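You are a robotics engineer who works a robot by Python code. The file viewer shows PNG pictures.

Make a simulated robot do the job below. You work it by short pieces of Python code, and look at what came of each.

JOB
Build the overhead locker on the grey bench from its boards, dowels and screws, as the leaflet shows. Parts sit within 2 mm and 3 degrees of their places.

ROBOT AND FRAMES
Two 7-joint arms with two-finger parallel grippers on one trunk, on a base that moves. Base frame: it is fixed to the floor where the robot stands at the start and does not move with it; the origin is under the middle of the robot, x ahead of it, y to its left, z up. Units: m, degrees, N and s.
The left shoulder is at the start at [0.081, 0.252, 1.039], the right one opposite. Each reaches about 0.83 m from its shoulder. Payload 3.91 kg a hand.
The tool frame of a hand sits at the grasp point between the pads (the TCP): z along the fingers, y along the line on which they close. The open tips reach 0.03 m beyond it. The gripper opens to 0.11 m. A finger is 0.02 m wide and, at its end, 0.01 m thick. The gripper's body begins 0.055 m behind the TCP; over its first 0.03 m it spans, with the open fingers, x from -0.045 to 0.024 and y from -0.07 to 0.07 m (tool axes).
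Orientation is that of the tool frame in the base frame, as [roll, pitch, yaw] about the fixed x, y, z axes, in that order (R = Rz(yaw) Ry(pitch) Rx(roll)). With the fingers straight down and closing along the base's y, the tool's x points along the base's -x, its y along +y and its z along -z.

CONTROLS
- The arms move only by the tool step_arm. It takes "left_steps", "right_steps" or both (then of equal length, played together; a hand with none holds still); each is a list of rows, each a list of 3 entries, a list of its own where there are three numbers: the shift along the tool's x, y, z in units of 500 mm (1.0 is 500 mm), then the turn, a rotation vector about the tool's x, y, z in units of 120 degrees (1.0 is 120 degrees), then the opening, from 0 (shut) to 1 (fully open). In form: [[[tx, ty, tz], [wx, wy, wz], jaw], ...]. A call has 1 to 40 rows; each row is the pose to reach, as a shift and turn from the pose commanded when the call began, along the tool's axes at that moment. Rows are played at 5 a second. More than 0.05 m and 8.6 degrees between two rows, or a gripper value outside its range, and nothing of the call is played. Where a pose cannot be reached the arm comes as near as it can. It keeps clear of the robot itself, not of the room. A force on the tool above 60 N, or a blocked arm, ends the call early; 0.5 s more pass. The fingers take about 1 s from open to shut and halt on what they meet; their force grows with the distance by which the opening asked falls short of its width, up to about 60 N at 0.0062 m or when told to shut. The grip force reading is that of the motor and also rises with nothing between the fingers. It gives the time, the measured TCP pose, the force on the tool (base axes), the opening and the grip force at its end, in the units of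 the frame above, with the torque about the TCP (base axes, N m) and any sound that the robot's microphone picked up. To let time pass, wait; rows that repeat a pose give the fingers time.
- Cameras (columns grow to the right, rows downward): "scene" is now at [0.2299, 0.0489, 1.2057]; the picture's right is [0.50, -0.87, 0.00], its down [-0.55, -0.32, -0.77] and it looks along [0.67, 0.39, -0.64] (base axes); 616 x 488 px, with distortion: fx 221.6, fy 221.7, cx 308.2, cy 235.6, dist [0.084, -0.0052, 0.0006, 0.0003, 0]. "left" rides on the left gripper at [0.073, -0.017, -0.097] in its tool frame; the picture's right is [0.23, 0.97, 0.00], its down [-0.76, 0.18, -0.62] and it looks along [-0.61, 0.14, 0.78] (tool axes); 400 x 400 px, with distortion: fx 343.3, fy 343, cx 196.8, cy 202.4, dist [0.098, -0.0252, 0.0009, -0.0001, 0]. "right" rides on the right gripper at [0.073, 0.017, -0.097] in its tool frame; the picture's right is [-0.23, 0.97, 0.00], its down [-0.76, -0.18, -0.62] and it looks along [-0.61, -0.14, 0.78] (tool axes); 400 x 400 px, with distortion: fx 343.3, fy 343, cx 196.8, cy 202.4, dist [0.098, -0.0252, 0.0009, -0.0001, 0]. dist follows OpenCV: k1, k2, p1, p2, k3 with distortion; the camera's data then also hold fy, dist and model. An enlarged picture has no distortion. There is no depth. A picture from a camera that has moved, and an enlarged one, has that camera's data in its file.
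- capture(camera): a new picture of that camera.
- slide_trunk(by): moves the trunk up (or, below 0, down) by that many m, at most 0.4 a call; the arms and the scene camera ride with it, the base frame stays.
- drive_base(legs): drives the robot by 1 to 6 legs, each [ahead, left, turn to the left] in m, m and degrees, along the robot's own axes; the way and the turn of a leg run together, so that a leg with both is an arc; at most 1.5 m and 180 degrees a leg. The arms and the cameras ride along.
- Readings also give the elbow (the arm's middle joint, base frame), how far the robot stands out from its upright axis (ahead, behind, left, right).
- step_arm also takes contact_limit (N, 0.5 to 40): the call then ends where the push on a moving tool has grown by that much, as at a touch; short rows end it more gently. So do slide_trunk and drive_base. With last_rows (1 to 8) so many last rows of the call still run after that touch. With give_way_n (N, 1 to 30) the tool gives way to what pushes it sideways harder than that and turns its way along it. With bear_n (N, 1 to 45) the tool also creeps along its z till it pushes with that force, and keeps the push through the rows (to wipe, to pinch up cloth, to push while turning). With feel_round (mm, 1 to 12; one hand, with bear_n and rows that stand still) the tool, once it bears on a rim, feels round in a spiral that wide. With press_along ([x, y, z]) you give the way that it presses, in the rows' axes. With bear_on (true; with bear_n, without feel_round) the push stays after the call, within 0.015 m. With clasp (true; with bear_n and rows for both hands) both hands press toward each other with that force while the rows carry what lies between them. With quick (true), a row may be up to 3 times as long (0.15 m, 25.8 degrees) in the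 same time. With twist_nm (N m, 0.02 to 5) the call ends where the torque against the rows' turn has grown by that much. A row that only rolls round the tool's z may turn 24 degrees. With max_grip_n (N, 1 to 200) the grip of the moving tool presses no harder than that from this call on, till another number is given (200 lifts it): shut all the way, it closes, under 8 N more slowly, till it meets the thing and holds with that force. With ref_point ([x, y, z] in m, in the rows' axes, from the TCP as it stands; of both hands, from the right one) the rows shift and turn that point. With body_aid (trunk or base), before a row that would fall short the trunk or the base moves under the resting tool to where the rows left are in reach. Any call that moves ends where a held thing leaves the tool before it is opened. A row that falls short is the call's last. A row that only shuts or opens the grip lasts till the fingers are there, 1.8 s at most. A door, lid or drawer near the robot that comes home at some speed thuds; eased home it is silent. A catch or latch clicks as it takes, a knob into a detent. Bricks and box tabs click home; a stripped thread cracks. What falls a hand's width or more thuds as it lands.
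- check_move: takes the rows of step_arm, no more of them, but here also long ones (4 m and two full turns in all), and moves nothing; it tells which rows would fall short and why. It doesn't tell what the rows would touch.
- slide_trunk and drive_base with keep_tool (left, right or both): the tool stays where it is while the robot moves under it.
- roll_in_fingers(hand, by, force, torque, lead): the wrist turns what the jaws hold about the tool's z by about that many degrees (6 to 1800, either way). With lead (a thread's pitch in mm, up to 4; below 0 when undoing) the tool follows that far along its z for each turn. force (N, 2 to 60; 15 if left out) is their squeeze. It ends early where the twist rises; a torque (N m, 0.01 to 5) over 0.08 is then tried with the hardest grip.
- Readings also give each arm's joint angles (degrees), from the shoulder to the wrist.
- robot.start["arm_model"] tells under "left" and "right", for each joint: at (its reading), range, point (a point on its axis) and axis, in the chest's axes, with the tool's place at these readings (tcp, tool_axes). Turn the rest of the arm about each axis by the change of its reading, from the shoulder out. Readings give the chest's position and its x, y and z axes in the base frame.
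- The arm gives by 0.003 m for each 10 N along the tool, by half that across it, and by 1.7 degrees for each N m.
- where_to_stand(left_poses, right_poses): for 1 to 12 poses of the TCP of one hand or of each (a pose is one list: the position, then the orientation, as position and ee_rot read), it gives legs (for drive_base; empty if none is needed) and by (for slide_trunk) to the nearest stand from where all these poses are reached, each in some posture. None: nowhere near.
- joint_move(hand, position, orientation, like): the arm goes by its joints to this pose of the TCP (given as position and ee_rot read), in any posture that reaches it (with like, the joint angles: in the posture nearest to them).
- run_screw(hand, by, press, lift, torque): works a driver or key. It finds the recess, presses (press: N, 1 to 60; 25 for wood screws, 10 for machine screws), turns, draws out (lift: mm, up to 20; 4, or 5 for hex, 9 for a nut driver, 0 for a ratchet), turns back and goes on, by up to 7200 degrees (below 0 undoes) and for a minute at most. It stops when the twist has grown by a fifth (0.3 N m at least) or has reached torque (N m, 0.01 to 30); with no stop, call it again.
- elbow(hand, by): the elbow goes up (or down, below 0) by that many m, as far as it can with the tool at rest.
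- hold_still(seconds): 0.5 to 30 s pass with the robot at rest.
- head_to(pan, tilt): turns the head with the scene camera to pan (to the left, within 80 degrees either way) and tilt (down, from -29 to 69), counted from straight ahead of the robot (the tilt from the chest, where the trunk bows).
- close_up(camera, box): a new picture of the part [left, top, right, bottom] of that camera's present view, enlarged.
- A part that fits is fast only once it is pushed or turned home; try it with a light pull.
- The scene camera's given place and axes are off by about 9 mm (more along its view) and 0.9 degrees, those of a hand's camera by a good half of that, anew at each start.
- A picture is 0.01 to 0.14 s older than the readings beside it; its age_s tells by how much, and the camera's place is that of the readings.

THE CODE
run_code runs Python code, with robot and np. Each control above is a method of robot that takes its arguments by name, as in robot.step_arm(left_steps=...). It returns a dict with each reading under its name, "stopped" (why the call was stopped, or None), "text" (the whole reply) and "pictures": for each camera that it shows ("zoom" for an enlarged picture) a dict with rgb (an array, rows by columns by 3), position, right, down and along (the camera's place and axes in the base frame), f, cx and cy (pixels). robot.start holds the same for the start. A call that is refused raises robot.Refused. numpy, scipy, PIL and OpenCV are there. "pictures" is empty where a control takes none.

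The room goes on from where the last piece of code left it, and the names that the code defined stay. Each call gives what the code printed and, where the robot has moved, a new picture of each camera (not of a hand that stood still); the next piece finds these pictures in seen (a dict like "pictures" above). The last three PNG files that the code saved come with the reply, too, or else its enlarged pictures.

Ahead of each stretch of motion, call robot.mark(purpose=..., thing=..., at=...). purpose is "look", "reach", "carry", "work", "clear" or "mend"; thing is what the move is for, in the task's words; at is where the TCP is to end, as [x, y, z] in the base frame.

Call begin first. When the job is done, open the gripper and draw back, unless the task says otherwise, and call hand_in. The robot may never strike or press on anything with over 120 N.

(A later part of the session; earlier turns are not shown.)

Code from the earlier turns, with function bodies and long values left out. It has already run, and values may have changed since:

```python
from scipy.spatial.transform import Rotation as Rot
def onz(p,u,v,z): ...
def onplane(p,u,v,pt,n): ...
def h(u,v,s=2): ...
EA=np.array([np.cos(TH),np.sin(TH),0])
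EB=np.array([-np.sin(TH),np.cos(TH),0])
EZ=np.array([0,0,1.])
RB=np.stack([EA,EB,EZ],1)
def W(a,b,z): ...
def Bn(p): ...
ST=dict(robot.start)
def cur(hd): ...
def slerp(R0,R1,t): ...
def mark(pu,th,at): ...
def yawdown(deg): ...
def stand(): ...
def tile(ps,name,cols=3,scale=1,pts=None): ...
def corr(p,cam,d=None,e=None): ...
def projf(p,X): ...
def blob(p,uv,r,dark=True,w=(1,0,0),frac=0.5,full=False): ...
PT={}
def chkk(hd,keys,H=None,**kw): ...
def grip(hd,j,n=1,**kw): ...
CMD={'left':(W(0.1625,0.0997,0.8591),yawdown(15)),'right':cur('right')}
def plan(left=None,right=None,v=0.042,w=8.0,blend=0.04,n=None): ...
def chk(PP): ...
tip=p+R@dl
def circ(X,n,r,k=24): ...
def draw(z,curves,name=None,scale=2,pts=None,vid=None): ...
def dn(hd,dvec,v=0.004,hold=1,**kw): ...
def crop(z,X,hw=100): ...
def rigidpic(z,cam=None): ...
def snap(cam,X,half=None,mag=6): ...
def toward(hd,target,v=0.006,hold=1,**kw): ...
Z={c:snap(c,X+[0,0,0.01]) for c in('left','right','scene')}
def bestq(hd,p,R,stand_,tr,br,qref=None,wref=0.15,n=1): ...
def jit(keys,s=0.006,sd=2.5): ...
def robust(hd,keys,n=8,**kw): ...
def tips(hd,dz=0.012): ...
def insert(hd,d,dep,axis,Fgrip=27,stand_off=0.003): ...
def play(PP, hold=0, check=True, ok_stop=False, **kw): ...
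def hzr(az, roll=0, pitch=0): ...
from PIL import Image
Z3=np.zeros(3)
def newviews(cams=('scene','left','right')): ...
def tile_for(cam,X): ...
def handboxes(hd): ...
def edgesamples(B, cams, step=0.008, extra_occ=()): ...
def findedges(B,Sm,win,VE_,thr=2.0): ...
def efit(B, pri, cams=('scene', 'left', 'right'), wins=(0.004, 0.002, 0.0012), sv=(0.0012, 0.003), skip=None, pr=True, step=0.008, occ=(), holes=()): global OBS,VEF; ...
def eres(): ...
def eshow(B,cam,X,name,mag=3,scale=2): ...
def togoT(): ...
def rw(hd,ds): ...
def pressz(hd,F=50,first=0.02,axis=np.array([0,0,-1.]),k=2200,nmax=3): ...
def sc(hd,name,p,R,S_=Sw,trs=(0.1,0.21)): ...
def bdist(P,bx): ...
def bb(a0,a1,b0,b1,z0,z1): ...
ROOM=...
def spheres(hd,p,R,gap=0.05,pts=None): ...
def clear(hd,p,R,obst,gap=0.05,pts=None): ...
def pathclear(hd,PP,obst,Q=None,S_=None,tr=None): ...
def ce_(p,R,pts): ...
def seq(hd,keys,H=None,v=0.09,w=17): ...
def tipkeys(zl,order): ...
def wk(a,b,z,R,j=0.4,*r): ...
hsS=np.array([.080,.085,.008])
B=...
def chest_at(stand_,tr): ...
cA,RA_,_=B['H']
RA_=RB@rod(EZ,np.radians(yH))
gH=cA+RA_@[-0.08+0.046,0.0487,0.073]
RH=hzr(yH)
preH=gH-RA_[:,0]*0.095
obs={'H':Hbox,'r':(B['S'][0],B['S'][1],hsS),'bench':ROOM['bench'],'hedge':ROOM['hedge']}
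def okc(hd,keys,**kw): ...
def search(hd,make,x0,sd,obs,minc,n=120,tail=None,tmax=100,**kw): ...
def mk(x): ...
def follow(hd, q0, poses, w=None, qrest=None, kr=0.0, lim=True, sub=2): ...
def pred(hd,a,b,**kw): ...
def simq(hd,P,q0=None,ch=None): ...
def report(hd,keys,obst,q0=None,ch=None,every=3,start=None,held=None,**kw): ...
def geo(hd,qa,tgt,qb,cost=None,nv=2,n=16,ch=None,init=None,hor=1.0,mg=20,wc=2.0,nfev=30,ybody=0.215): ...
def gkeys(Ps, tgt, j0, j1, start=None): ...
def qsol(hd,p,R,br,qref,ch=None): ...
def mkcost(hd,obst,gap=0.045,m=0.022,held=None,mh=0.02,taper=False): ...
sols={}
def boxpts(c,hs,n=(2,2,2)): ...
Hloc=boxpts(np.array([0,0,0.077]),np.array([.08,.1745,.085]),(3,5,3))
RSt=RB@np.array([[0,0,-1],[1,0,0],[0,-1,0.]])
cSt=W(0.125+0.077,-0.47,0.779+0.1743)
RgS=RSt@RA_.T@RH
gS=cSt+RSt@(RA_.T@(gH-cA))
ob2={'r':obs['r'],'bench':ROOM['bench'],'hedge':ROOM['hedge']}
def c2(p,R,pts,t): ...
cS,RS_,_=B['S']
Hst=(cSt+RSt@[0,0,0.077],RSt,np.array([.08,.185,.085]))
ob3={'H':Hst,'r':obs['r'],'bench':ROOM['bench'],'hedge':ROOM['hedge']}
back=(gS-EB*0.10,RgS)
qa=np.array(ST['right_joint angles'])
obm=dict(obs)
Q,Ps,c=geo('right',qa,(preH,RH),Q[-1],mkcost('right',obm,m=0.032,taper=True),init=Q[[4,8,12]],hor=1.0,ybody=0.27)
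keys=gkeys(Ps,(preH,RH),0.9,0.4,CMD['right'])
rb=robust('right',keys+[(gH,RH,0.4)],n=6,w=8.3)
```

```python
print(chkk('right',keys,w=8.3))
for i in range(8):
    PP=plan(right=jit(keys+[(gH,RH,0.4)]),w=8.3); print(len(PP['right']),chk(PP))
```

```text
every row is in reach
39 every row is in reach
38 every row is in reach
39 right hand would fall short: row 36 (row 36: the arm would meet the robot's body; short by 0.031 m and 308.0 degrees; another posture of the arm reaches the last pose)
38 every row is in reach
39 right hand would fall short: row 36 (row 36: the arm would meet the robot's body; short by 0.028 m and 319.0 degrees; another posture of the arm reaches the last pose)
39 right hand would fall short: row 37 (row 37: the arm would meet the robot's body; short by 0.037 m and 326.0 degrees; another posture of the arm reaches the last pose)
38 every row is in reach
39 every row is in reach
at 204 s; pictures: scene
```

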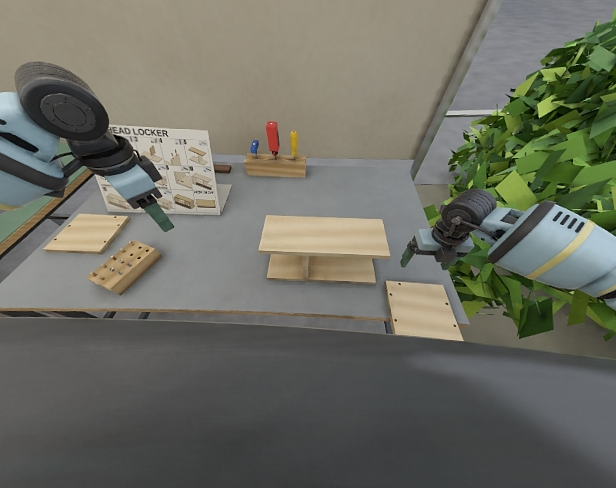

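```python
preH=gH-RA_[:,0]*0.089
keys=gkeys(Ps,(preH,RH),0.9,0.4,CMD['right']); P=plan(right=keys,w=8.3)['right']; print(len(P))
mark('reach','divider',gH)
o=play({'right':P[:17]})
P2=P[17:]; Q2,E2,pts2=simq('right',P2); print(Q2[-1].round(),Bn(pts2[-1][3]))
o=play({'right':P2},hold=1)
```

```text
36
t 208.1 stopped: None
right B [-0.1074 -0.6238  1.0741] rpyB [ -3.9  53.8 135.4] F [1.  0.5 0.3] T [ 0.01 -0.01 -0.01] gap 0.0604 gf 0.0 q [37.2, 50.0, -64.9, 105.0, -6.5, 97.2, 74.9] elb [-0.19  -0.938  1.057]
right joints allow a turn about the tool's z of: [140.0, -290.0]|stops so far: 1, the hardest at 118 N
 err mm [-1.1 -0.4  1.6] deg [ 0.25 -0.17  0.06]
[ 15.   3. -66.  83.  94.  64.  97.] [-0.2613 -0.6895  0.9253]
t 212.4 stopped: None
right B [ 0.0604 -0.4123  0.8616] rpyB [  4.3 -89.9 176.9] F [0.3 0.4 0.2] T [-0.04  0.01  0.01] gap 0.0445 gf 0.0 q [15.6, 2.7, -66.4, 82.9, 94.2, 64.4, 97.4] elb [-0.261 -0.689  0.924]
right joints allow a turn about the tool's z of: [40.0, -270.0]|stops so far: 1, the hardest at 118 N
 err mm [1.2 1.9 1.6] deg [-0.01 -0.1   0.22]
at 212 s; pictures: scene, right
```

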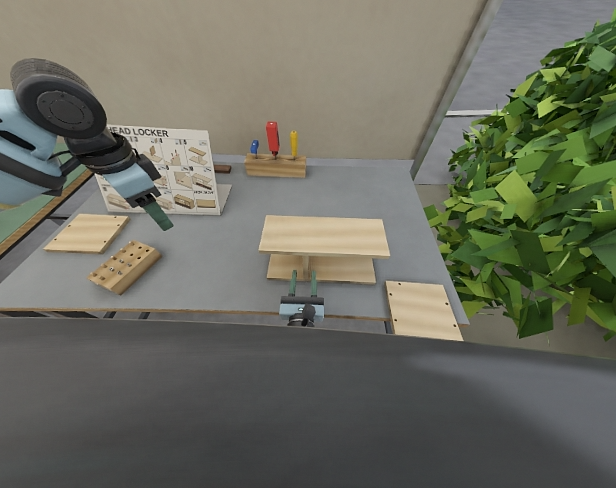

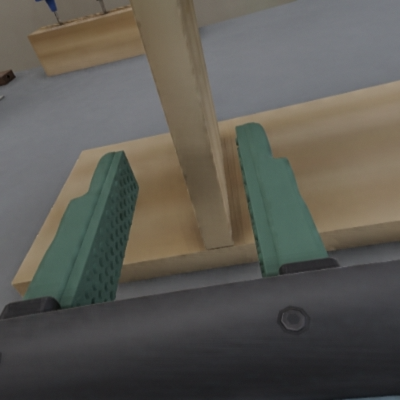

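```python
newviews()
Bq=efit({'H':B['H']},{'H':([.003,.003,.0005],[.05,.05,.5])},cams=('right',),sv=(0.0002,0.001))
cq,Rq_,_=Bq['H']; gq=cq+Rq_@[-0.08+0.045,0.0487,0.073]; print(((gq-gH)@RB*1e3).round(1))
eshow(Bq,'right',None,'a.png',1,2)
assert np.linalg.norm(gq-gH)<0.005
err=cur('right')[0]-CMD['right'][0]
o=play(plan(right=[(gq-0.5*err,RH,0.33)],v=0.03),hold=1); print('off',((cur('right')[0]-gq)@RB*1e3).round(1))
```

```text
H moved [ 0.9 -0.6  0. ] [-0.01 -0.    0.24] -> [ 0.1839 -0.4614  0.787 ] [ 0.1  -0.    1.22] sd [1.69 0.9  0.48]
n {'right': 31} med res mm 0.047 grow 0.04 {'right': ([-0.0, 0.0, -0.0], [0.01, 0.0, -0.0])}
[-0.3 -0.9  0.1]
t 214.2 stopped: None
right B [ 0.1466 -0.4132  0.8618] rpyB [  -2.   -89.4 -177. ] F [ 0.9  0.6 -0.8] T [ 0.    0.   -0.01] gap 0.0367 gf 0.1 q [25.1, -1.2, -61.9, 71.1, 97.6, 58.1, 101.6] elb [-0.203 -0.666  0.937]
right joints allow a turn about the tool's z of: [70.0, -280.0]|stops so far: 1, the hardest at 118 N
 err mm [-0.6  1.4  2.5] deg [ 0.03 -0.6   0.02]
off [-1.2  0.4  1.7]
at 214 s; pictures: scene, right, a.png
```

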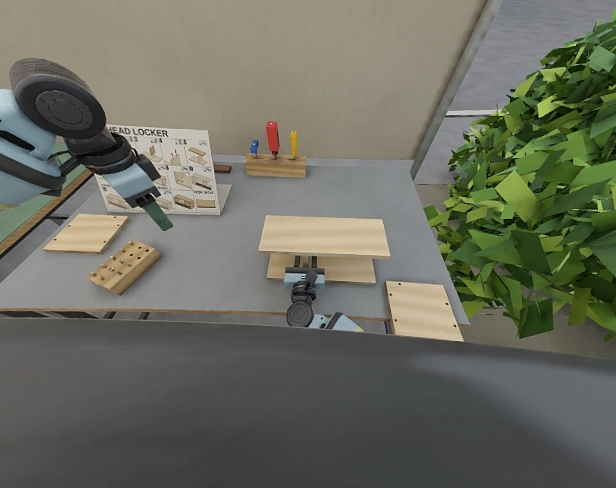

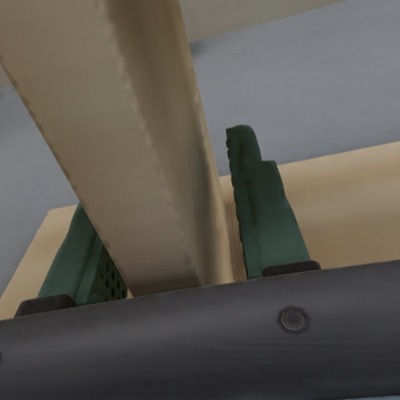

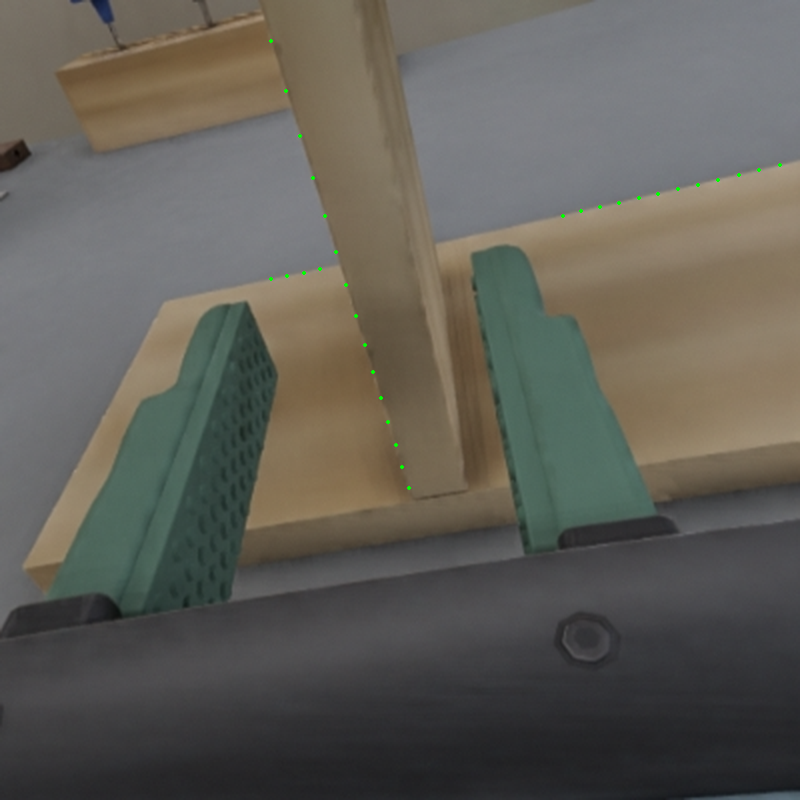

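```python
o=grip('right',0,max_grip_n=200)
assert not o['stopped'] and 0.011<o['right_finger_gap']<0.018
pG,RG=cur('right'); Hin=(RG.T@(cA-pG),RG.T@RA_)   # assembly in the tool
im0=o['pictures']['right']['rgb'] if 'right' in o['pictures'] else robot.capture(camera='right')['pictures']['right']['rgb']
mark('carry','assembly',gS)
o=dn('right',[0,0,0.028],v=0.012,hold=1)
im1=robot.capture(camera='right')['pictures']['right']['rgb']
Image.fromarray(np.hstack([im0,im1])).resize((1600,800)).save('a.png')
```

```text
t 214.8 stopped: None
right B [ 0.149  -0.4141  0.8608] rpyB [  -1.5  -89.6 -177.6] F [ 1.5 -1.   0.7] T [ 0.02  0.04 -0.05] gap 0.0155 gf 59.8 q [25.1, -1.2, -61.9, 70.9, 97.5, 58.1, 101.9] elb [-0.203 -0.666  0.937]
right joints allow a turn about the tool's z of: [70.0, -280.0]|stops so far: 1, the hardest at 118 N
t 217.1 stopped: None
right B [ 0.1466 -0.4134  0.8904] rpyB [ -26.9  -89.7 -152.3] F [  0.4  -0.2 -11.7] T [0.47 0.33 0.04] gap 0.0155 gf 60.3 q [24.5, 0.0, -60.9, 78.3, 101.1, 58.2, 94.8] elb [-0.208 -0.673  0.94 ]
right joints allow a turn about the tool's z of: [70.0, -300.0]|stops so far: 1, the hardest at 118 N
 err mm [-0.6  1.1  3.1] deg [ 0.14 -0.27 -0.18]
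at 217 s; pictures: scene, right, a.png
```

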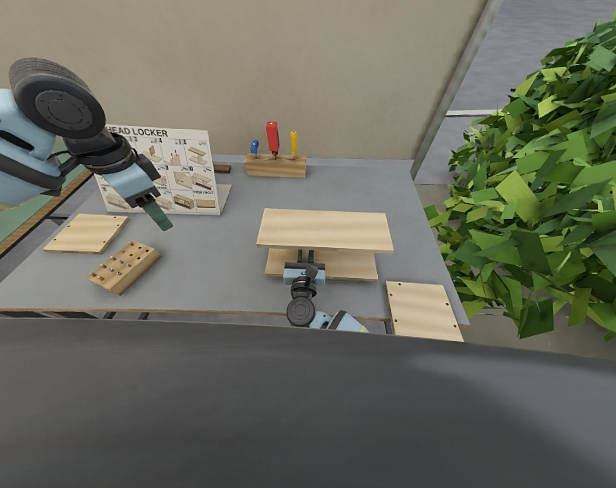

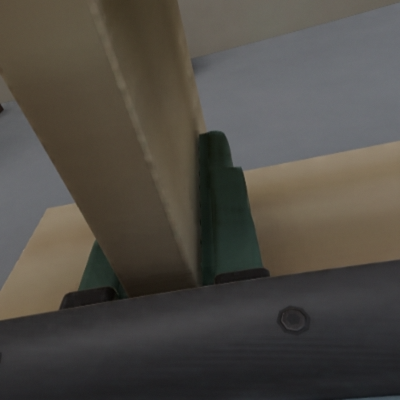

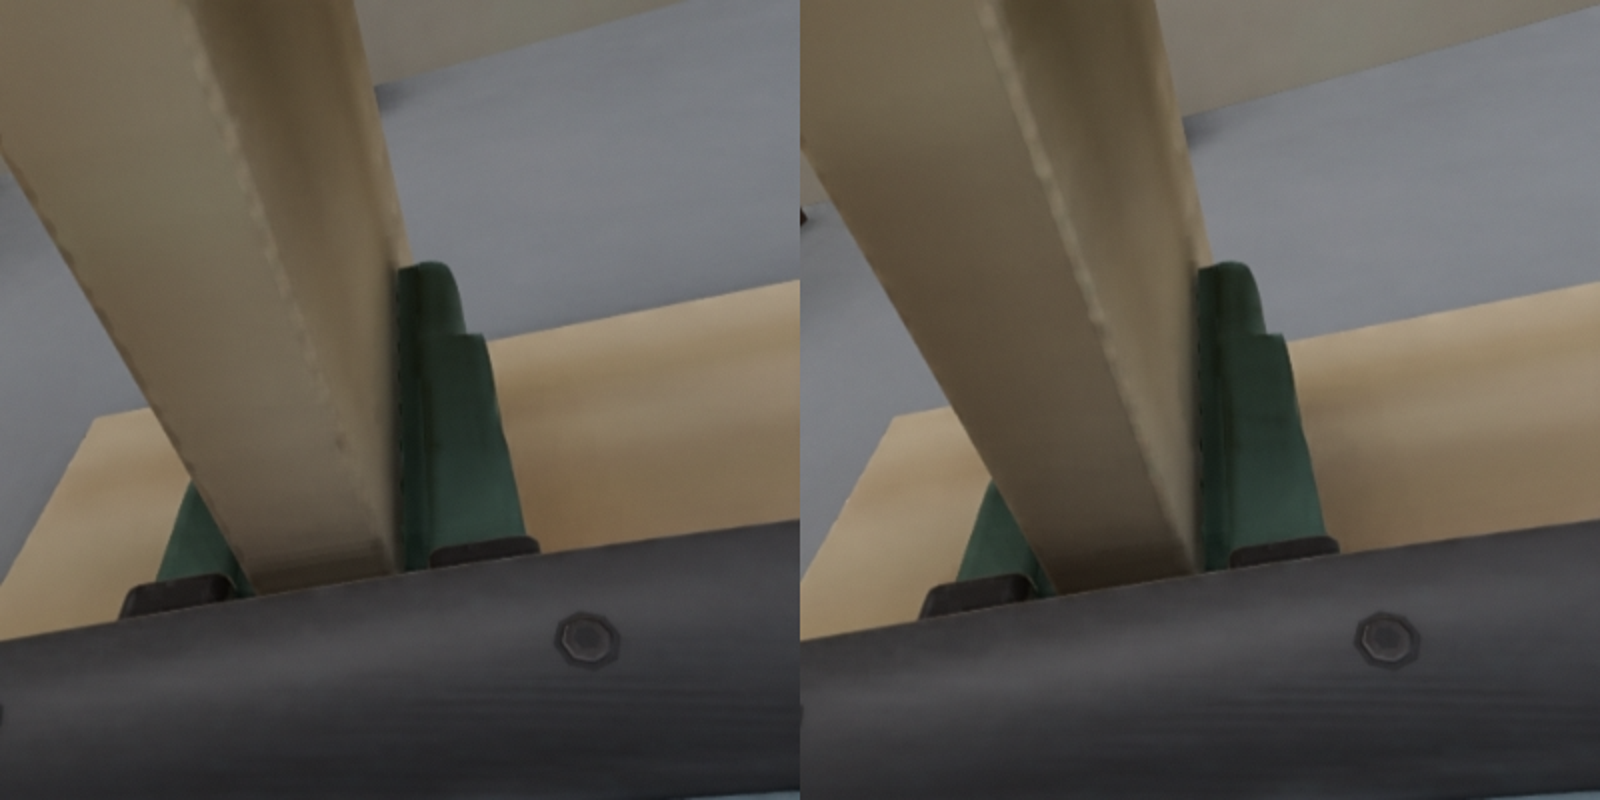

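```python
def sc(hd,name,p,R,S_=None,tr=0.208,brs=(0,1)):
    s=name+': '
    for br in brs:
        q_,m_=bestq(hd,p,R,stand() if S_ is None else S_,tr,br); s+=' | b%d m%d %s'%(br,m_,None if q_ is None else q_.round().astype(int).tolist())
    print(s)
for a in(0.20,0.18,0.048,0.03):
    for z in(1.16,1.20,1.25): sc('left','a%.2f z%.2f'%(a,z),W(a,-0.435 if z<1.22 else -0.51,z),yawdown(-30),brs=(0,))
for k in('D00','D10','D01','D02','S11','S21','S12','S22','D04'): sc('left',k,PT[k]+[0,0,0.02],yawdown(15),brs=(0,))
for S_ in((-0.32,-0.45,0),(-0.25,-0.45,0),(-0.2,-0.45,0),(-0.2,-0.35,0),(-0.2,-0.45,20)):
    for a in(0.20,0.048): sc('right','driver %s a%.2f'%(S_,a),W(a,-0.51,1.385),yawdown(-90),S_=np.array(S_),brs=(1,))
```

```text
a0.20 z1.16:  | b0 m27 [119, 5, -108, 65, 116, -85, 25]
a0.20 z1.20:  | b0 m26 [123, 4, -108, 62, 119, -88, 23]
a0.20 z1.25:  | b0 m-8 [118, -13, -90, 36, 105, -103, 20]
a0.18 z1.16:  | b0 m30 [121, 7, -108, 72, 116, -83, 29]
a0.18 z1.20:  | b0 m28 [125, 6, -108, 69, 120, -87, 27]
a0.18 z1.25:  | b0 m1 [119, -8, -90, 47, 107, -102, 27]
a0.05 z1.16:  | b0 m35 [125, 16, -103, 104, 114, -79, 53]
a0.05 z1.20:  | b0 m35 [134, 14, -107, 102, 123, -77, 48]
a0.05 z1.25:  | b0 m25 [132, 3, -98, 86, 124, -87, 50]
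a0.03 z1.16:  | b0 m36 [126, 16, -103, 108, 114, -78, 56]
a0.03 z1.20:  | b0 m35 [132, 16, -103, 105, 121, -80, 53]
a0.03 z1.25:  | b0 m26 [134, 3, -98, 89, 125, -86, 52]
D00:  | b0 m35 [36, 61, -27, 58, 67, -80, -1]
D10:  | b0 m36 [29, 65, -27, 69, 69, -79, 7]
D01:  | b0 m35 [44, 58, -34, 53, 66, -80, -2]
D02:  | b0 m36 [73, 15, 90, 47, -67, -78, -49]
S11:  | b0 m36 [38, 62, -35, 64, 68, -78, 6]
S21:  | b0 m35 [32, 62, -30, 73, 67, -80, 12]
S12:  | b0 m36 [46, 58, -41, 58, 68, -79, 6]
S22:  | b0 m37 [44, 61, -43, 68, 70, -77, 13]
D04:  | b0 m-4 [76, 25, 90, 17, -74, -73, -30]
driver (-0.32, -0.45, 0) a0.20:  | b1 m8 [141, -7, -133, 31, -30, 107, -60]
driver (-0.32, -0.45, 0) a0.05:  | b1 m16 [153, 16, -109, 83, -38, 96, -29]
driver (-0.25, -0.45, 0) a0.20:  | b1 m17 [151, 6, -123, 63, -34, 97, -45]
driver (-0.25, -0.45, 0) a0.05:  | b1 m16 [150, 22, -95, 96, -41, 99, -13]
driver (-0.2, -0.45, 0) a0.20:  | b1 m17 [153, 13, -114, 76, -38, 97, -35]
driver (-0.2, -0.45, 0) a0.05:  | b1 m17 [152, 24, -90, 104, -37, 98, -6]
driver (-0.2, -0.35, 0) a0.20:  | b1 m14 [156, 26, -118, 85, -41, 98, -41]
driver (-0.2, -0.35, 0) a0.05:  | b1 m13 [157, 40, -96, 112, -36, 102, -15]
driver (-0.2, -0.45, 20) a0.20:  | b1 m12 [154, 37, -109, 95, -45, 103, -13]
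driver (-0.2, -0.45, 20) a0.05:  | b1 m13 [156, 38, -90, 115, -33, 101, 13]
at 217 s; pictures: none, as the robot has not moved
```

```python
cSt=W(0.195,-0.47,0.779+0.1743)
RgS=RSt@Hin[1].T; gS=cSt-RgS@Hin[0]; heldH=Hin[0]+Hloc@Hin[1].T
qa=np.array(ST['right_joint angles']); tg=(gS+[0,0,0.022],RgS)
def c2(p,R,pts,t):
    X=p+heldH@R.T; return mkcost('right',ob2,0.016,0.03,heldH,0.026,taper=True)(p,R,pts,t)
Q,Ps,c=geo('right',qa,tg,qsol('right',*tg,1,qa),c2); print(c)
keys=gkeys(Ps,tg,0,0,CMD['right']); keys[-1]=keys[-1][:3]+(0.01,); keys+=[(gS+[0,0,0.010],RgS,0)]
report('right',keys,ob2,held=heldH,every=5,w=6.5,v=0.03); rb=robust('right',keys,n=4,w=6.5); print(rb)
assert rb==4
o=play(plan(right=keys,w=6.5,v=0.03),hold=2)
p,R=cur('right'); B['H']=(p+R@Hin[0],R@Hin[1],B['H'][2]); newviews()
B['H']=efit({'H':B['H']},{'H':(.002,1)},cams=('scene','right','left'))['H']
print('tilt',np.degrees(Rot.from_matrix(RSt@B['H'][1].T).as_rotvec())@RB,'lowest',(B['H'][0]+Hloc@B['H'][1].T)[:,2].min())
eshow({'H':B['H']},'scene',cSt+[0,0,0.05],'a.png',2.5,2)
```

```text
0.09835552991168486
   0 [25, 0, -61, 78, 100, 58, 95] elb [-0.2, -0.68, 0.94] tcp [0.15, -0.41, 0.89] 
   5 [34, 7, -71, 75, 83, 54, 101] elb [-0.16, -0.72, 0.96] tcp [0.16, -0.4, 0.93] 
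   10 [47, 17, -83, 74, 65, 51, 109] elb [-0.11, -0.77, 1.0] tcp [0.16, -0.41, 0.96] 
   15 [62, 26, -99, 75, 45, 51, 119] elb [-0.06, -0.82, 1.06] tcp [0.14, -0.44, 0.96] 
   20 [75, 32, -115, 74, 26, 54, 127] elb [-0.04, -0.85, 1.13] tcp [0.12, -0.5, 0.92] 
   21 [75, 31, -115, 73, 26, 54, 126] elb [-0.04, -0.85, 1.12] tcp [0.12, -0.5, 0.92] 
rows 22 margin 23.0 maxstep 4.0 maxerr 0.0 {'r': (0.052, 16), 'bench': (0.028, 8), 'hedge': (0.045, 20), 'held-r': (0.033, 0), 'held-bench': (0.01, 21)}
4
t 222.5 stopped: None
right B [ 0.1235 -0.503   0.9186] rpyB [  90.2    0.2 -179.6] F [ -0.5  -0.4 -12.1] T [-0.29  0.05  0.02] gap 0.0155 gf 60.8 q [74.3, 31.4, -114.4, 72.6, 25.1, 54.4, 127.1] elb [-0.048 -0.851  1.123]
right joints allow a turn about the tool's z of: [60.0, -350.0]|stops so far: 1, the hardest at 118 N
 err mm [2.3 0.2 2.6] deg [-0.28 -0.21 -0.  ]
H moved [-0.5  0.2  0.1] [ 0.11  0.26 -0.03] -> [ 0.1966 -0.4693  0.9661] [-89.95   0.17  89.97] sd [0.93 1.04 0.91]
n {'scene': 244, 'right': 20, 'left': 0} med res mm 0.085 grow -0.08 {'scene': ([-0.0, 0.3, 0.7], [0.02, -0.04, 0.01]), 'right': ([0.2, -0.4, -0.7], [-0.01, -0.02, 0.01]), 'left': ([0.0, 0.0, 0.0], [0.0, 0.0, 0.0])}
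tilt [ 0.1667 -0.0474  0.0278] lowest 0.7913398338145381
at 223 s; pictures: scene, right, a.png
```

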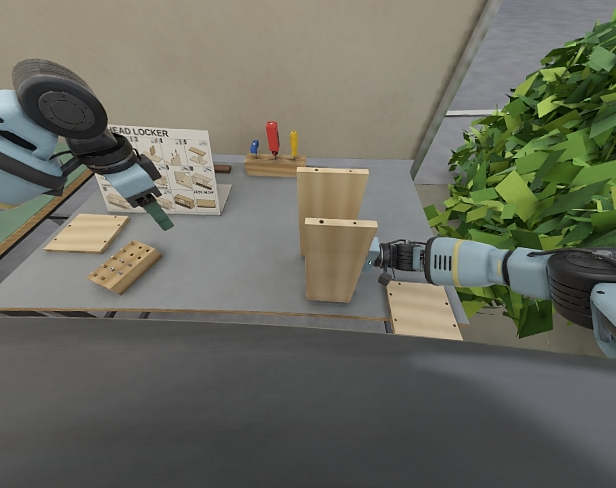

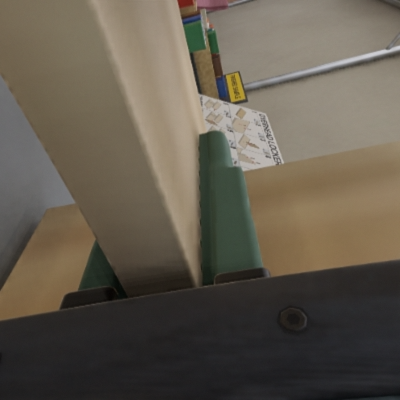

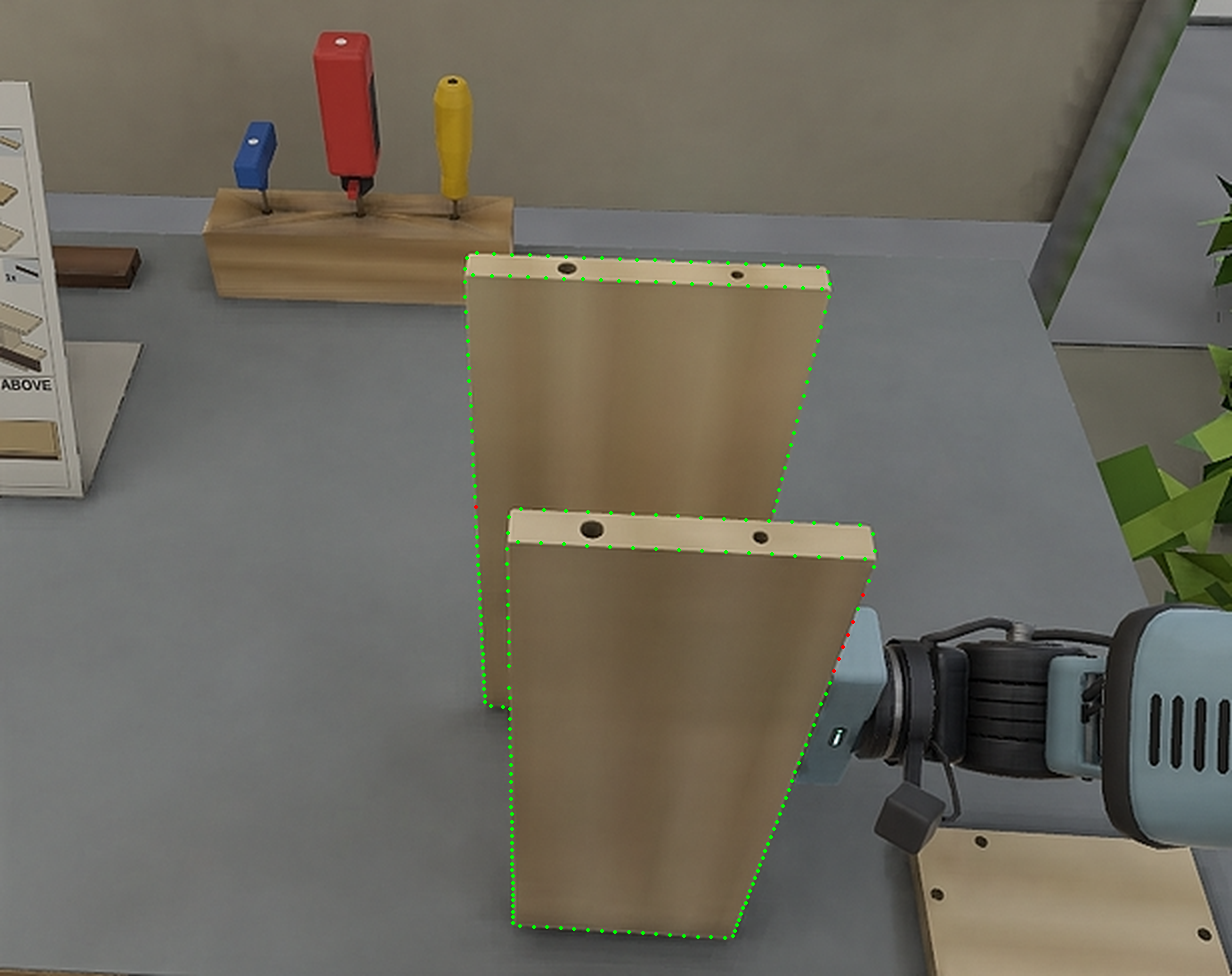

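```python
p0=cur('right')[0]
o=dn('right',[0,0,-0.0155],v=0.005,hold=2)
```

```text
t 224.3 stopped: None
right B [ 0.1214 -0.5023  0.9054] rpyB [  90.1    0.1 -179.5] F [ 0.5 -3.2 -3.1] T [ 0.06 -0.13 -0.11] gap 0.0155 gf 59.9 q [72.5, 30.1, -114.2, 69.7, 24.9, 55.9, 126.6] elb [-0.047 -0.843  1.116]
right joints allow a turn about the tool's z of: [60.0, -340.0]|stops so far: 1, the hardest at 118 N
 err mm [0.2 0.9 4.9] deg [-0.18 -0.11  0.1 ]
at 224 s; pictures: scene, right
```

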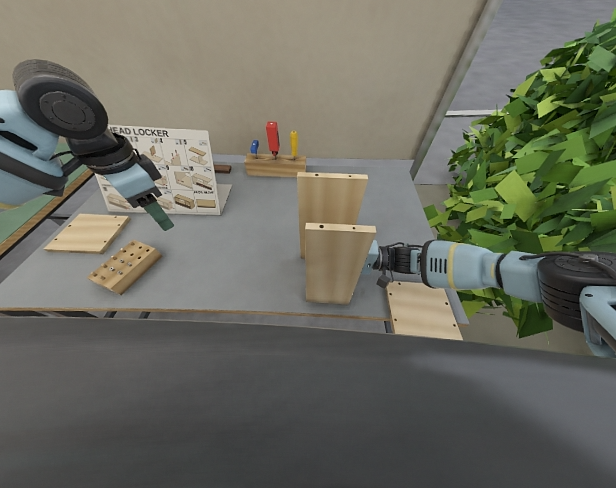

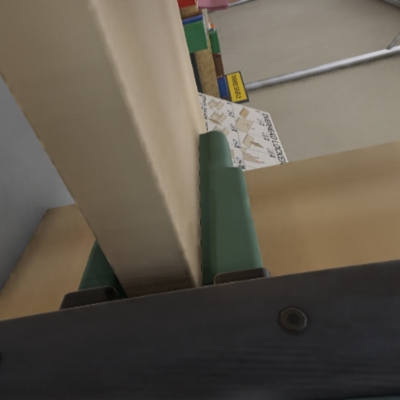

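```python
p,R=cur('right'); B['H']=(p+R@Hin[0],R@Hin[1],B['H'][2]); newviews()
B['H']=efit({'H':B['H']},{'H':([.002,.002,.0006],.3)},cams=('scene','right'))['H']
def HL(x,y,z): return B['H'][0]+B['H'][1]@np.array([x,y,z])
HOLE={'bd':(0.035,0),'bs':(-0.04,0),'td':(0.02,0.154),'ts':(-0.04,0.154)}
def holeuv(cam,X,r,nrm=EZ):
    z=tile_for(cam,X); q=corr(z,cam,None,VEF.get(cam)); uv=projf(q,X)[0]; rr=r*z['f']/((X-q['position'])@q['along'])
    m,A_,B_,an=blob(z,uv,rr,full=True); return z,m,onplane(q,*m,X,nrm),max(A_,B_)/rr*r
for k,(x,zz) in HOLE.items():
    X=HL(x,-0.1743,zz); z,m,Xm,dia=holeuv('scene',X,0.004 if k[1]=='d' else 0.003); print(k,Bn(X).round(4),((Xm-X)@RB*1e3).round(2),round(dia*1e3,1))
Hst=(HL(0,0,0.077),B['H'][1],np.array([.08,.1745,.085]))
obL={'H':Hst,'bench':ROOM['bench'],'leaf':ROOM['leaf'],'block':ROOM['block']}
g=PT['D10']+[0,0,0.02]; Xh=HL(0.035,-0.1743,0)
for yw in(-90,-60):
    ks=[(g+[0,0,0.06],yawdown(15),0.2,0.04),(g,yawdown(15),0.2,0.001),(g+[0,0,0.06],yawdown(15),0,0.04),(W(0.14,-0.12,1.16),yawdown((15+yw)/2),0,0.1),(Xh+[0,0,0.085]+EB*0.08,yawdown(yw),0,0.05),(Xh+[0,0,0.06],yawdown(yw),0)]
    report('left',ks,obL,every=6); print(chkk('left',ks))
```

```text
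H moved [ 0.1 -0.2  0.1] [ 0.18  0.13 -0.03] -> [ 0.1951 -0.469   0.9528] [-89.98   0.    90.07] sd [0.92 1.02 0.52]
n {'scene': 245, 'right': 22} med res mm 0.083 grow -0.07 {'scene': ([-0.2, 0.7, 0.5], [-0.02, 0.02, 0.09]), 'right': ([0.1, -0.7, -1.0], [0.04, -0.06, -0.01])}
bd [ 0.1951 -0.4339  1.1271] [-0.53  0.02  0.  ] 8.4
bs [ 0.1952 -0.5089  1.1271] [-0.48  0.07  0.  ] 5.5
td [ 0.0411 -0.4491  1.1272] [-0.36  0.08  0.  ] 8.3
ts [ 0.0412 -0.5091  1.1272] [-0.31  0.04  0.  ] 5.5
   0 [73, 63, -52, 113, 86, -109, 7] elb [-0.15, 0.09, 1.2] tcp [0.08, -0.1, 1.11] 
   6 [55, 80, -55, 94, 82, -83, 12] elb [-0.24, 0.13, 1.21] tcp [0.06, 0.09, 0.98] 
   12 [53, 78, -56, 82, 83, -78, 12] elb [-0.23, 0.12, 1.2] tcp [0.07, 0.14, 0.94] 
   18 [74, 63, -52, 100, 81, -107, 8] elb [-0.15, 0.09, 1.2] tcp [0.12, -0.04, 1.1] 
   24 [95, 32, -63, 88, 86, -115, -13] elb [-0.02, -0.04, 1.25] tcp [0.17, -0.25, 1.19] 
   30 [100, 4, -68, 64, 82, -110, -31] elb [0.02, -0.2, 1.28] tcp [0.2, -0.43, 1.19] 
rows 31 margin 0.0 maxstep 8.0 maxerr 0.0 {'H': (0.028, 30), 'bench': (0.059, 10), 'block': (-0.002, 10)}
every row is in reach
   0 [73, 63, -52, 113, 86, -109, 7] elb [-0.15, 0.09, 1.2] tcp [0.08, -0.1, 1.11] 
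   6 [55, 80, -55, 93, 82, -82, 12] elb [-0.24, 0.13, 1.21] tcp [0.06, 0.09, 0.97] 
   12 [54, 78, -56, 83, 83, -79, 14] elb [-0.23, 0.12, 1.2] tcp [0.07, 0.13, 0.95] 
   18 [75, 61, -52, 100, 82, -109, 20] elb [-0.14, 0.08, 1.2] tcp [0.12, -0.06, 1.11] 
   24 [96, 28, -64, 84, 86, -115, 7] elb [-0.01, -0.07, 1.26] tcp [0.18, -0.28, 1.2] 
   29 [100, 4, -68, 64, 82, -110, -1] elb [0.02, -0.2, 1.28] tcp [0.2, -0.43, 1.19] 
rows 30 margin 0.0 maxstep 8.0 maxerr 0.0 {'H': (0.028, 29), 'block': (0.007, 10)}
every row is in reach
at 224 s; pictures: scene, 1054_zoom.png, 1055_zoom.png, 1056_zoom.png
```

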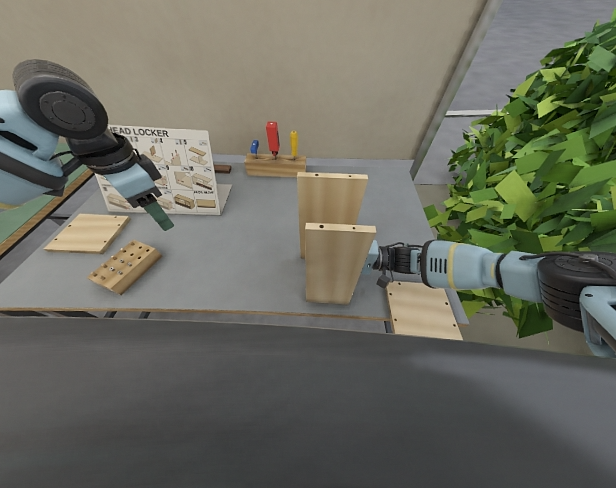

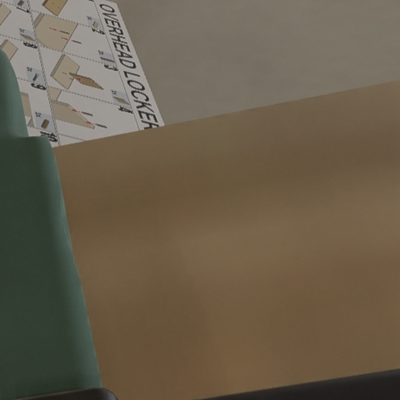

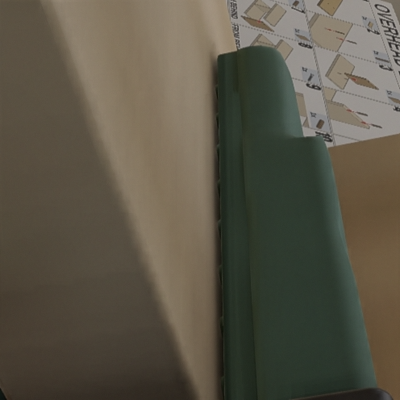

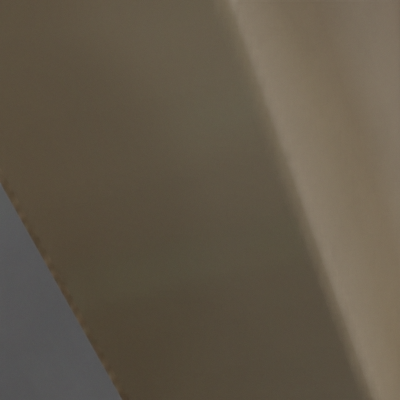

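```python
def hover(k,yaw=15,via=None,opening=0.2,depth=0.010,up=0.016,hd='left'):
    X=PT[k]; g=X+[0,0,0.030-depth]; R=yawdown(yaw)
    mark('reach','dowel' if k[0]=='D' else 'screw',g)
    keys=(via or [])+[(g+[0,0,0.06],R,opening,0.035),(g+[0,0,up],R,opening)]
    o=play(plan(**{hd:keys}),hold=1); newviews((hd,))
    z=rigidpic(snap(hd,X,mag=3),hd); draw(z,[circ(X,EZ,0.003),circ(X-[0,0,.002],EZ,0.004)]+tips(hd,0),'a.png',2); return g,z
g,z=hover('D10')
```

```text
t 227.2 stopped: None
left B [0.0568 0.1694 0.8791] rpyB [ 179.9    0.4 -164.9] F [-0.5  1.   0.2] T [-0.02  0.    0.03] gap 0.0222 gf 0.1 q [53.0, 75.0, -65.8, 72.2, 85.3, -67.7, 10.9] elb [-0.222  0.117  1.185]
left joints allow a turn about the tool's z of: [180.0, -160.0]|stops so far: 1, the hardest at 118 N
 err mm [-1.2  0.6  2.9] deg [ 0.2  -0.36  0.1 ]
at 227 s; pictures: scene, left, a.png
```

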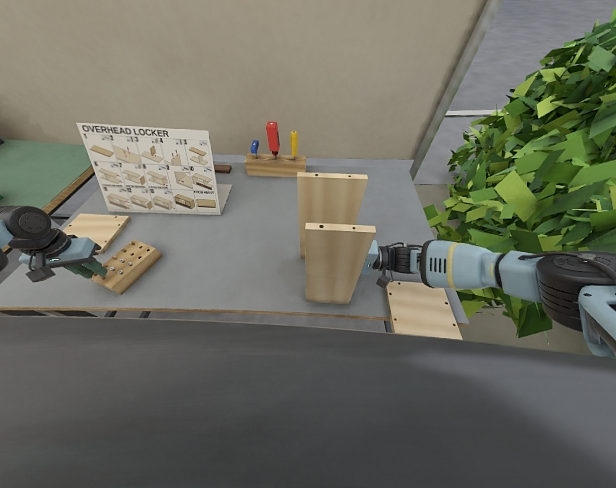

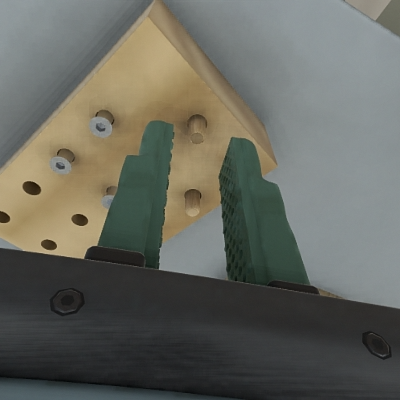

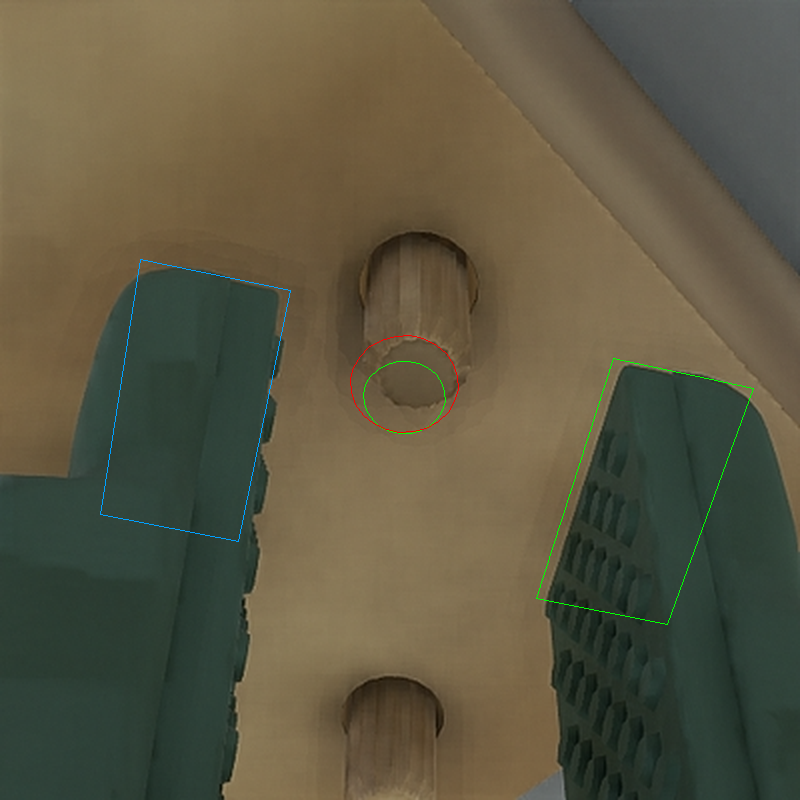

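```python
def pick(z,uv,depth=0.009,ztop=0.839,hd='left',lo=0.005,hi=0.010,**kw):
    X=onz(corr(z,hd),*h(*uv,2),ztop); g=X+[0,0,0.030-depth]; print('top at',Bn(X).round(4))
    o=toward(hd,g,v=0.007,hold=1); assert not o['stopped']
    o=grip(hd,0,**kw); assert not o['stopped'] and lo<o[hd+'_finger_gap']<hi
    p,R=cur(hd); t=R.T@(X-p); t[1]=0; print('top in tool',t.round(4)); return t
topl=pick(z,(420,373),max_grip_n=200); tipl=topl+[0,0,0.030]
def carry_to(Xh,yw,tipl,above=0.007,hd='left',thing='dowel',zv=1.17):
    R=yawdown(yw); tg=Xh+[0,0,above]-R@tipl; p=CMD[hd][0]
    ks=[(p+[0,0,0.06],CMD[hd][1],0,0.03),(W(0.14,-0.12,zv),slerp(CMD[hd][1],R,0.55),0,0.1),(tg+[0,0,0.03]+EB*0.07,R,0,0.04),(tg+[0,0,0.012],R,0,0.01),(tg,R,0)]
    mark('carry',thing,tg); return play(plan(**{hd:ks}),hold=2)
Xh=HL(0.035,-0.1743,0)
o=carry_to(Xh,-85,tipl)
```

```text
top at [0.0562 0.1691 0.839 ]
t 228.7 stopped: None
left B [0.0588 0.1681 0.8595] rpyB [ 179.9    0.4 -164.9] F [-0.6  1.1 -0.2] T [ 0.01  0.02 -0.01] gap 0.0222 gf 0.1 q [51.7, 73.2, -66.0, 70.1, 85.0, -65.8, 10.5] elb [-0.219  0.116  1.175]
left joints allow a turn about the tool's z of: [180.0, -160.0]|stops so far: 1, the hardest at 118 N
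 err mm [ 1.4 -0.3  2.4] deg [ 0.2  -0.36  0.1 ]
   left over [-2.6  1.   0.5]
t 229.5 stopped: None
left B [0.0588 0.1682 0.8595] rpyB [ 179.9    0.4 -164.9] F [-0.2 -0.5  1.9] T [-0.05  0.02  0.  ] gap 0.0058 gf 59.3 q [51.7, 73.2, -66.1, 70.1, 85.0, -65.8, 10.5] elb [-0.219  0.116  1.175]
left joints allow a turn about the tool's z of: [180.0, -160.0]|stops so far: 1, the hardest at 118 N
top in tool [0.0024 0.     0.0205]
t 234.9 stopped: None
left B [ 0.1978 -0.4368  1.1869] rpyB [180.    0.2  95. ] F [-0.4 -0.8 -0.5] T [-0.01  0.01 -0.01] gap 0.0058 gf 59.9 q [109.4, 5.8, -85.4, 63.5, 97.3, -99.8, -26.1] elb [ 0.019 -0.191  1.32 ]
left joints allow a turn about the tool's z of: [140.0, -200.0]|stops so far: 1, the hardest at 118 N
 err mm [ 2.5 -0.4  2.3] deg [-0.2  -0.02 -0.  ]
at 235 s; pictures: scene, left
```

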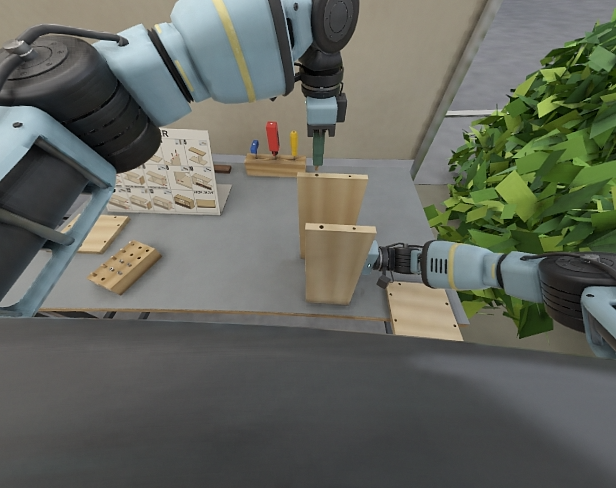

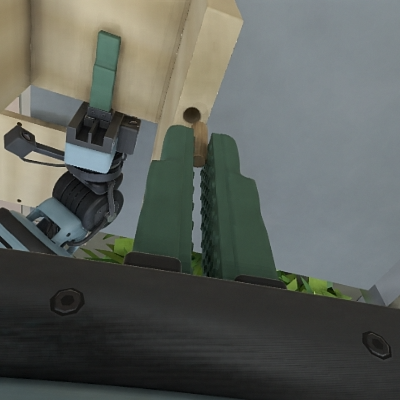

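```python
def look2(X,axis,tipl,cams=('left','scene'),hd='left',r=0.004,name='a.png'):
    global Z,tip,p,R,OFF
    newviews(cams); p,R=cur(hd); tip=p+R@tipl; axis=np.array(axis,float); Z={}; ims=[]; OFF={}
    cv=[circ(X,axis,r+0.0003),circ(tip-axis*.002,axis,r),circ(tip-axis*.018,axis,r)]
    for c in cams:
        z=snap(c,(tip+X)/2-axis*0.004)
        if z is None: continue
        z=rigidpic(z,c) if c!='scene' else z
        q=corr(z,c); sc_=z['f']/((X-q['position'])@q['along']); hw=int(min(200,sc_*0.026)); z=crop(z,(tip+X)/2-axis*0.004,hw); s=800/(2*hw); Z[c]=z; OFF[c]=(800*len(ims),s)
        ims.append(draw(z,cv,None,s))
    tile(ims,name,len(ims))
look2(Xh,-EZ,tipl)
```

```text
at 239 s; pictures: a.png
```

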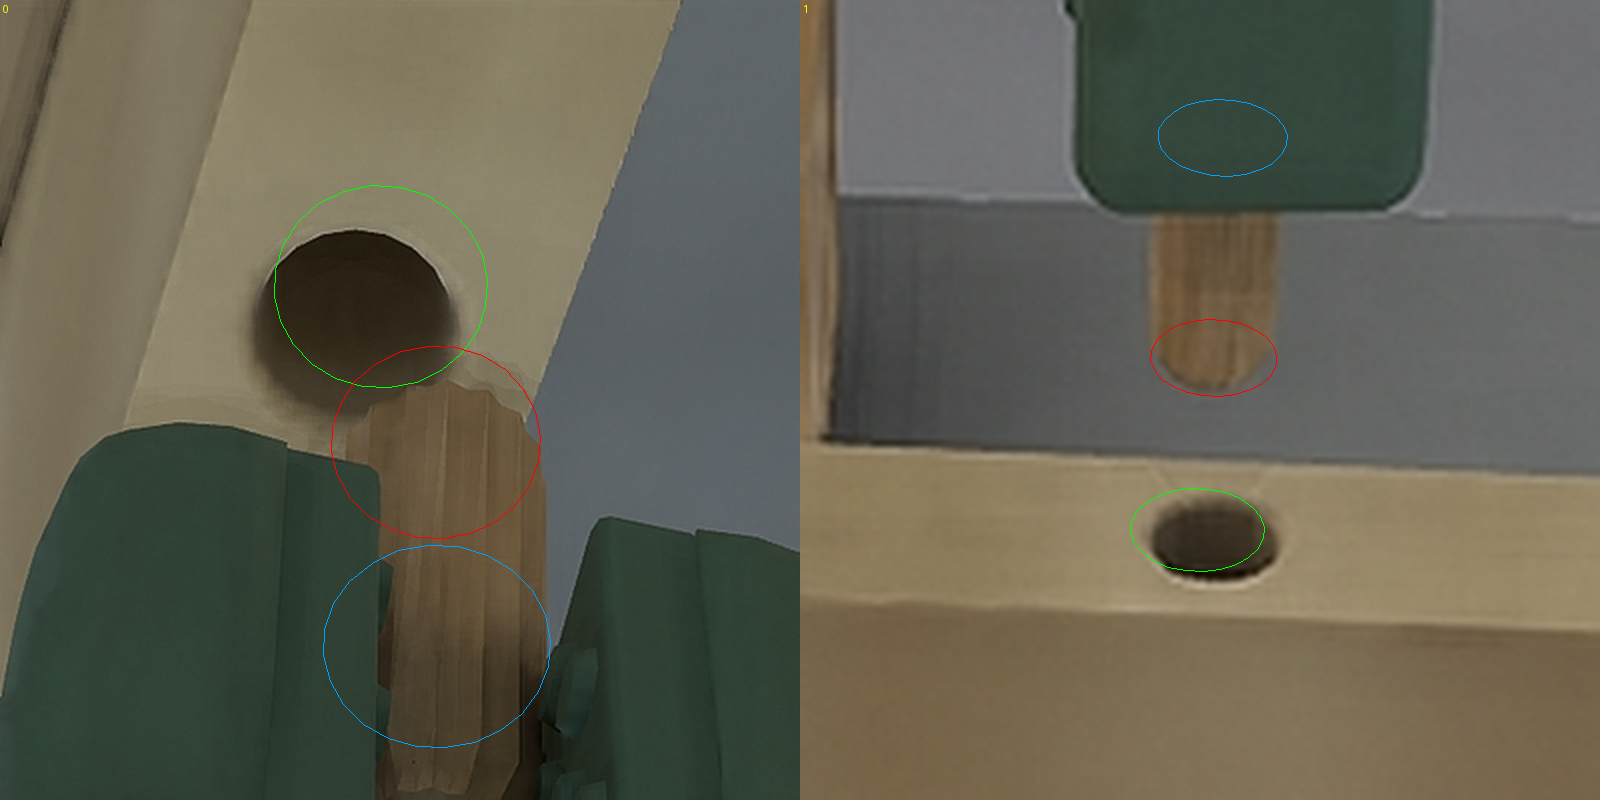

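```python
def align2(X,axis,obs_,back=0.002):
    axis=np.array(axis,float); A_=np.outer(axis,axis)*1e9; b_=np.zeros(3)
    for c,(hu,du) in obs_.items():
        q=corr(Z[c],c); x0,s=OFF[c]; hl=onplane(q,*h(hu[0]-x0,hu[1],s),X,axis); tl=onplane(q,*h(du[0]-x0,du[1],s),tip-axis*back,axis)
        d=hl-tl; d-=axis*(d@axis); v=tl-q['position']; ca=abs(v@axis); v-=axis*(v@axis); sl=np.linalg.norm(v)/ca; v/=np.linalg.norm(v); u=np.cross(axis,v)
        Wt=np.outer(u,u)/0.00015**2+np.outer(v,v)/(0.0003+0.001*sl)**2; A_+=Wt; b_+=Wt@d; print(' ',c,(d@RB*1e3).round(2))
    d=np.linalg.solve(A_,b_); dep=(X-tip)@axis; print('lateral',(d@RB*1e3).round(2),'to mouth',round(dep*1e3,1)); return d,dep
d,dep=align2(Xh,-EZ,{'left':((356,322),(446,470)),'scene':((1216,542),(1213,352))})
mark('work','dowel',cur('left')[0]+d-EZ*(dep+0.012))
ok=insert('left',d,dep,-EZ); print(ok); print(np.array(ST['right_contact_force'])@RB)
```

```text
left [-3.71 -0.2   0.  ]
  scene [-4.26 -0.75  0.  ]
lateral [-3.55 -0.72  0.  ] to mouth 9.3
  in -4.1 mm lat [ 1.2 -0.6  0. ] F [-0.2 -1.   0.9] None
  in 3.4 mm lat [0.3 0.2 0. ] F [-0.   0.5  2.2] None
  in 14.1 mm lat [ 0.2 -0.1  0. ] F [ 1.1  1.1 25.6] None
True
[ 3.9417 -0.5683  0.5   ]
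at 243 s; pictures: scene, left
```

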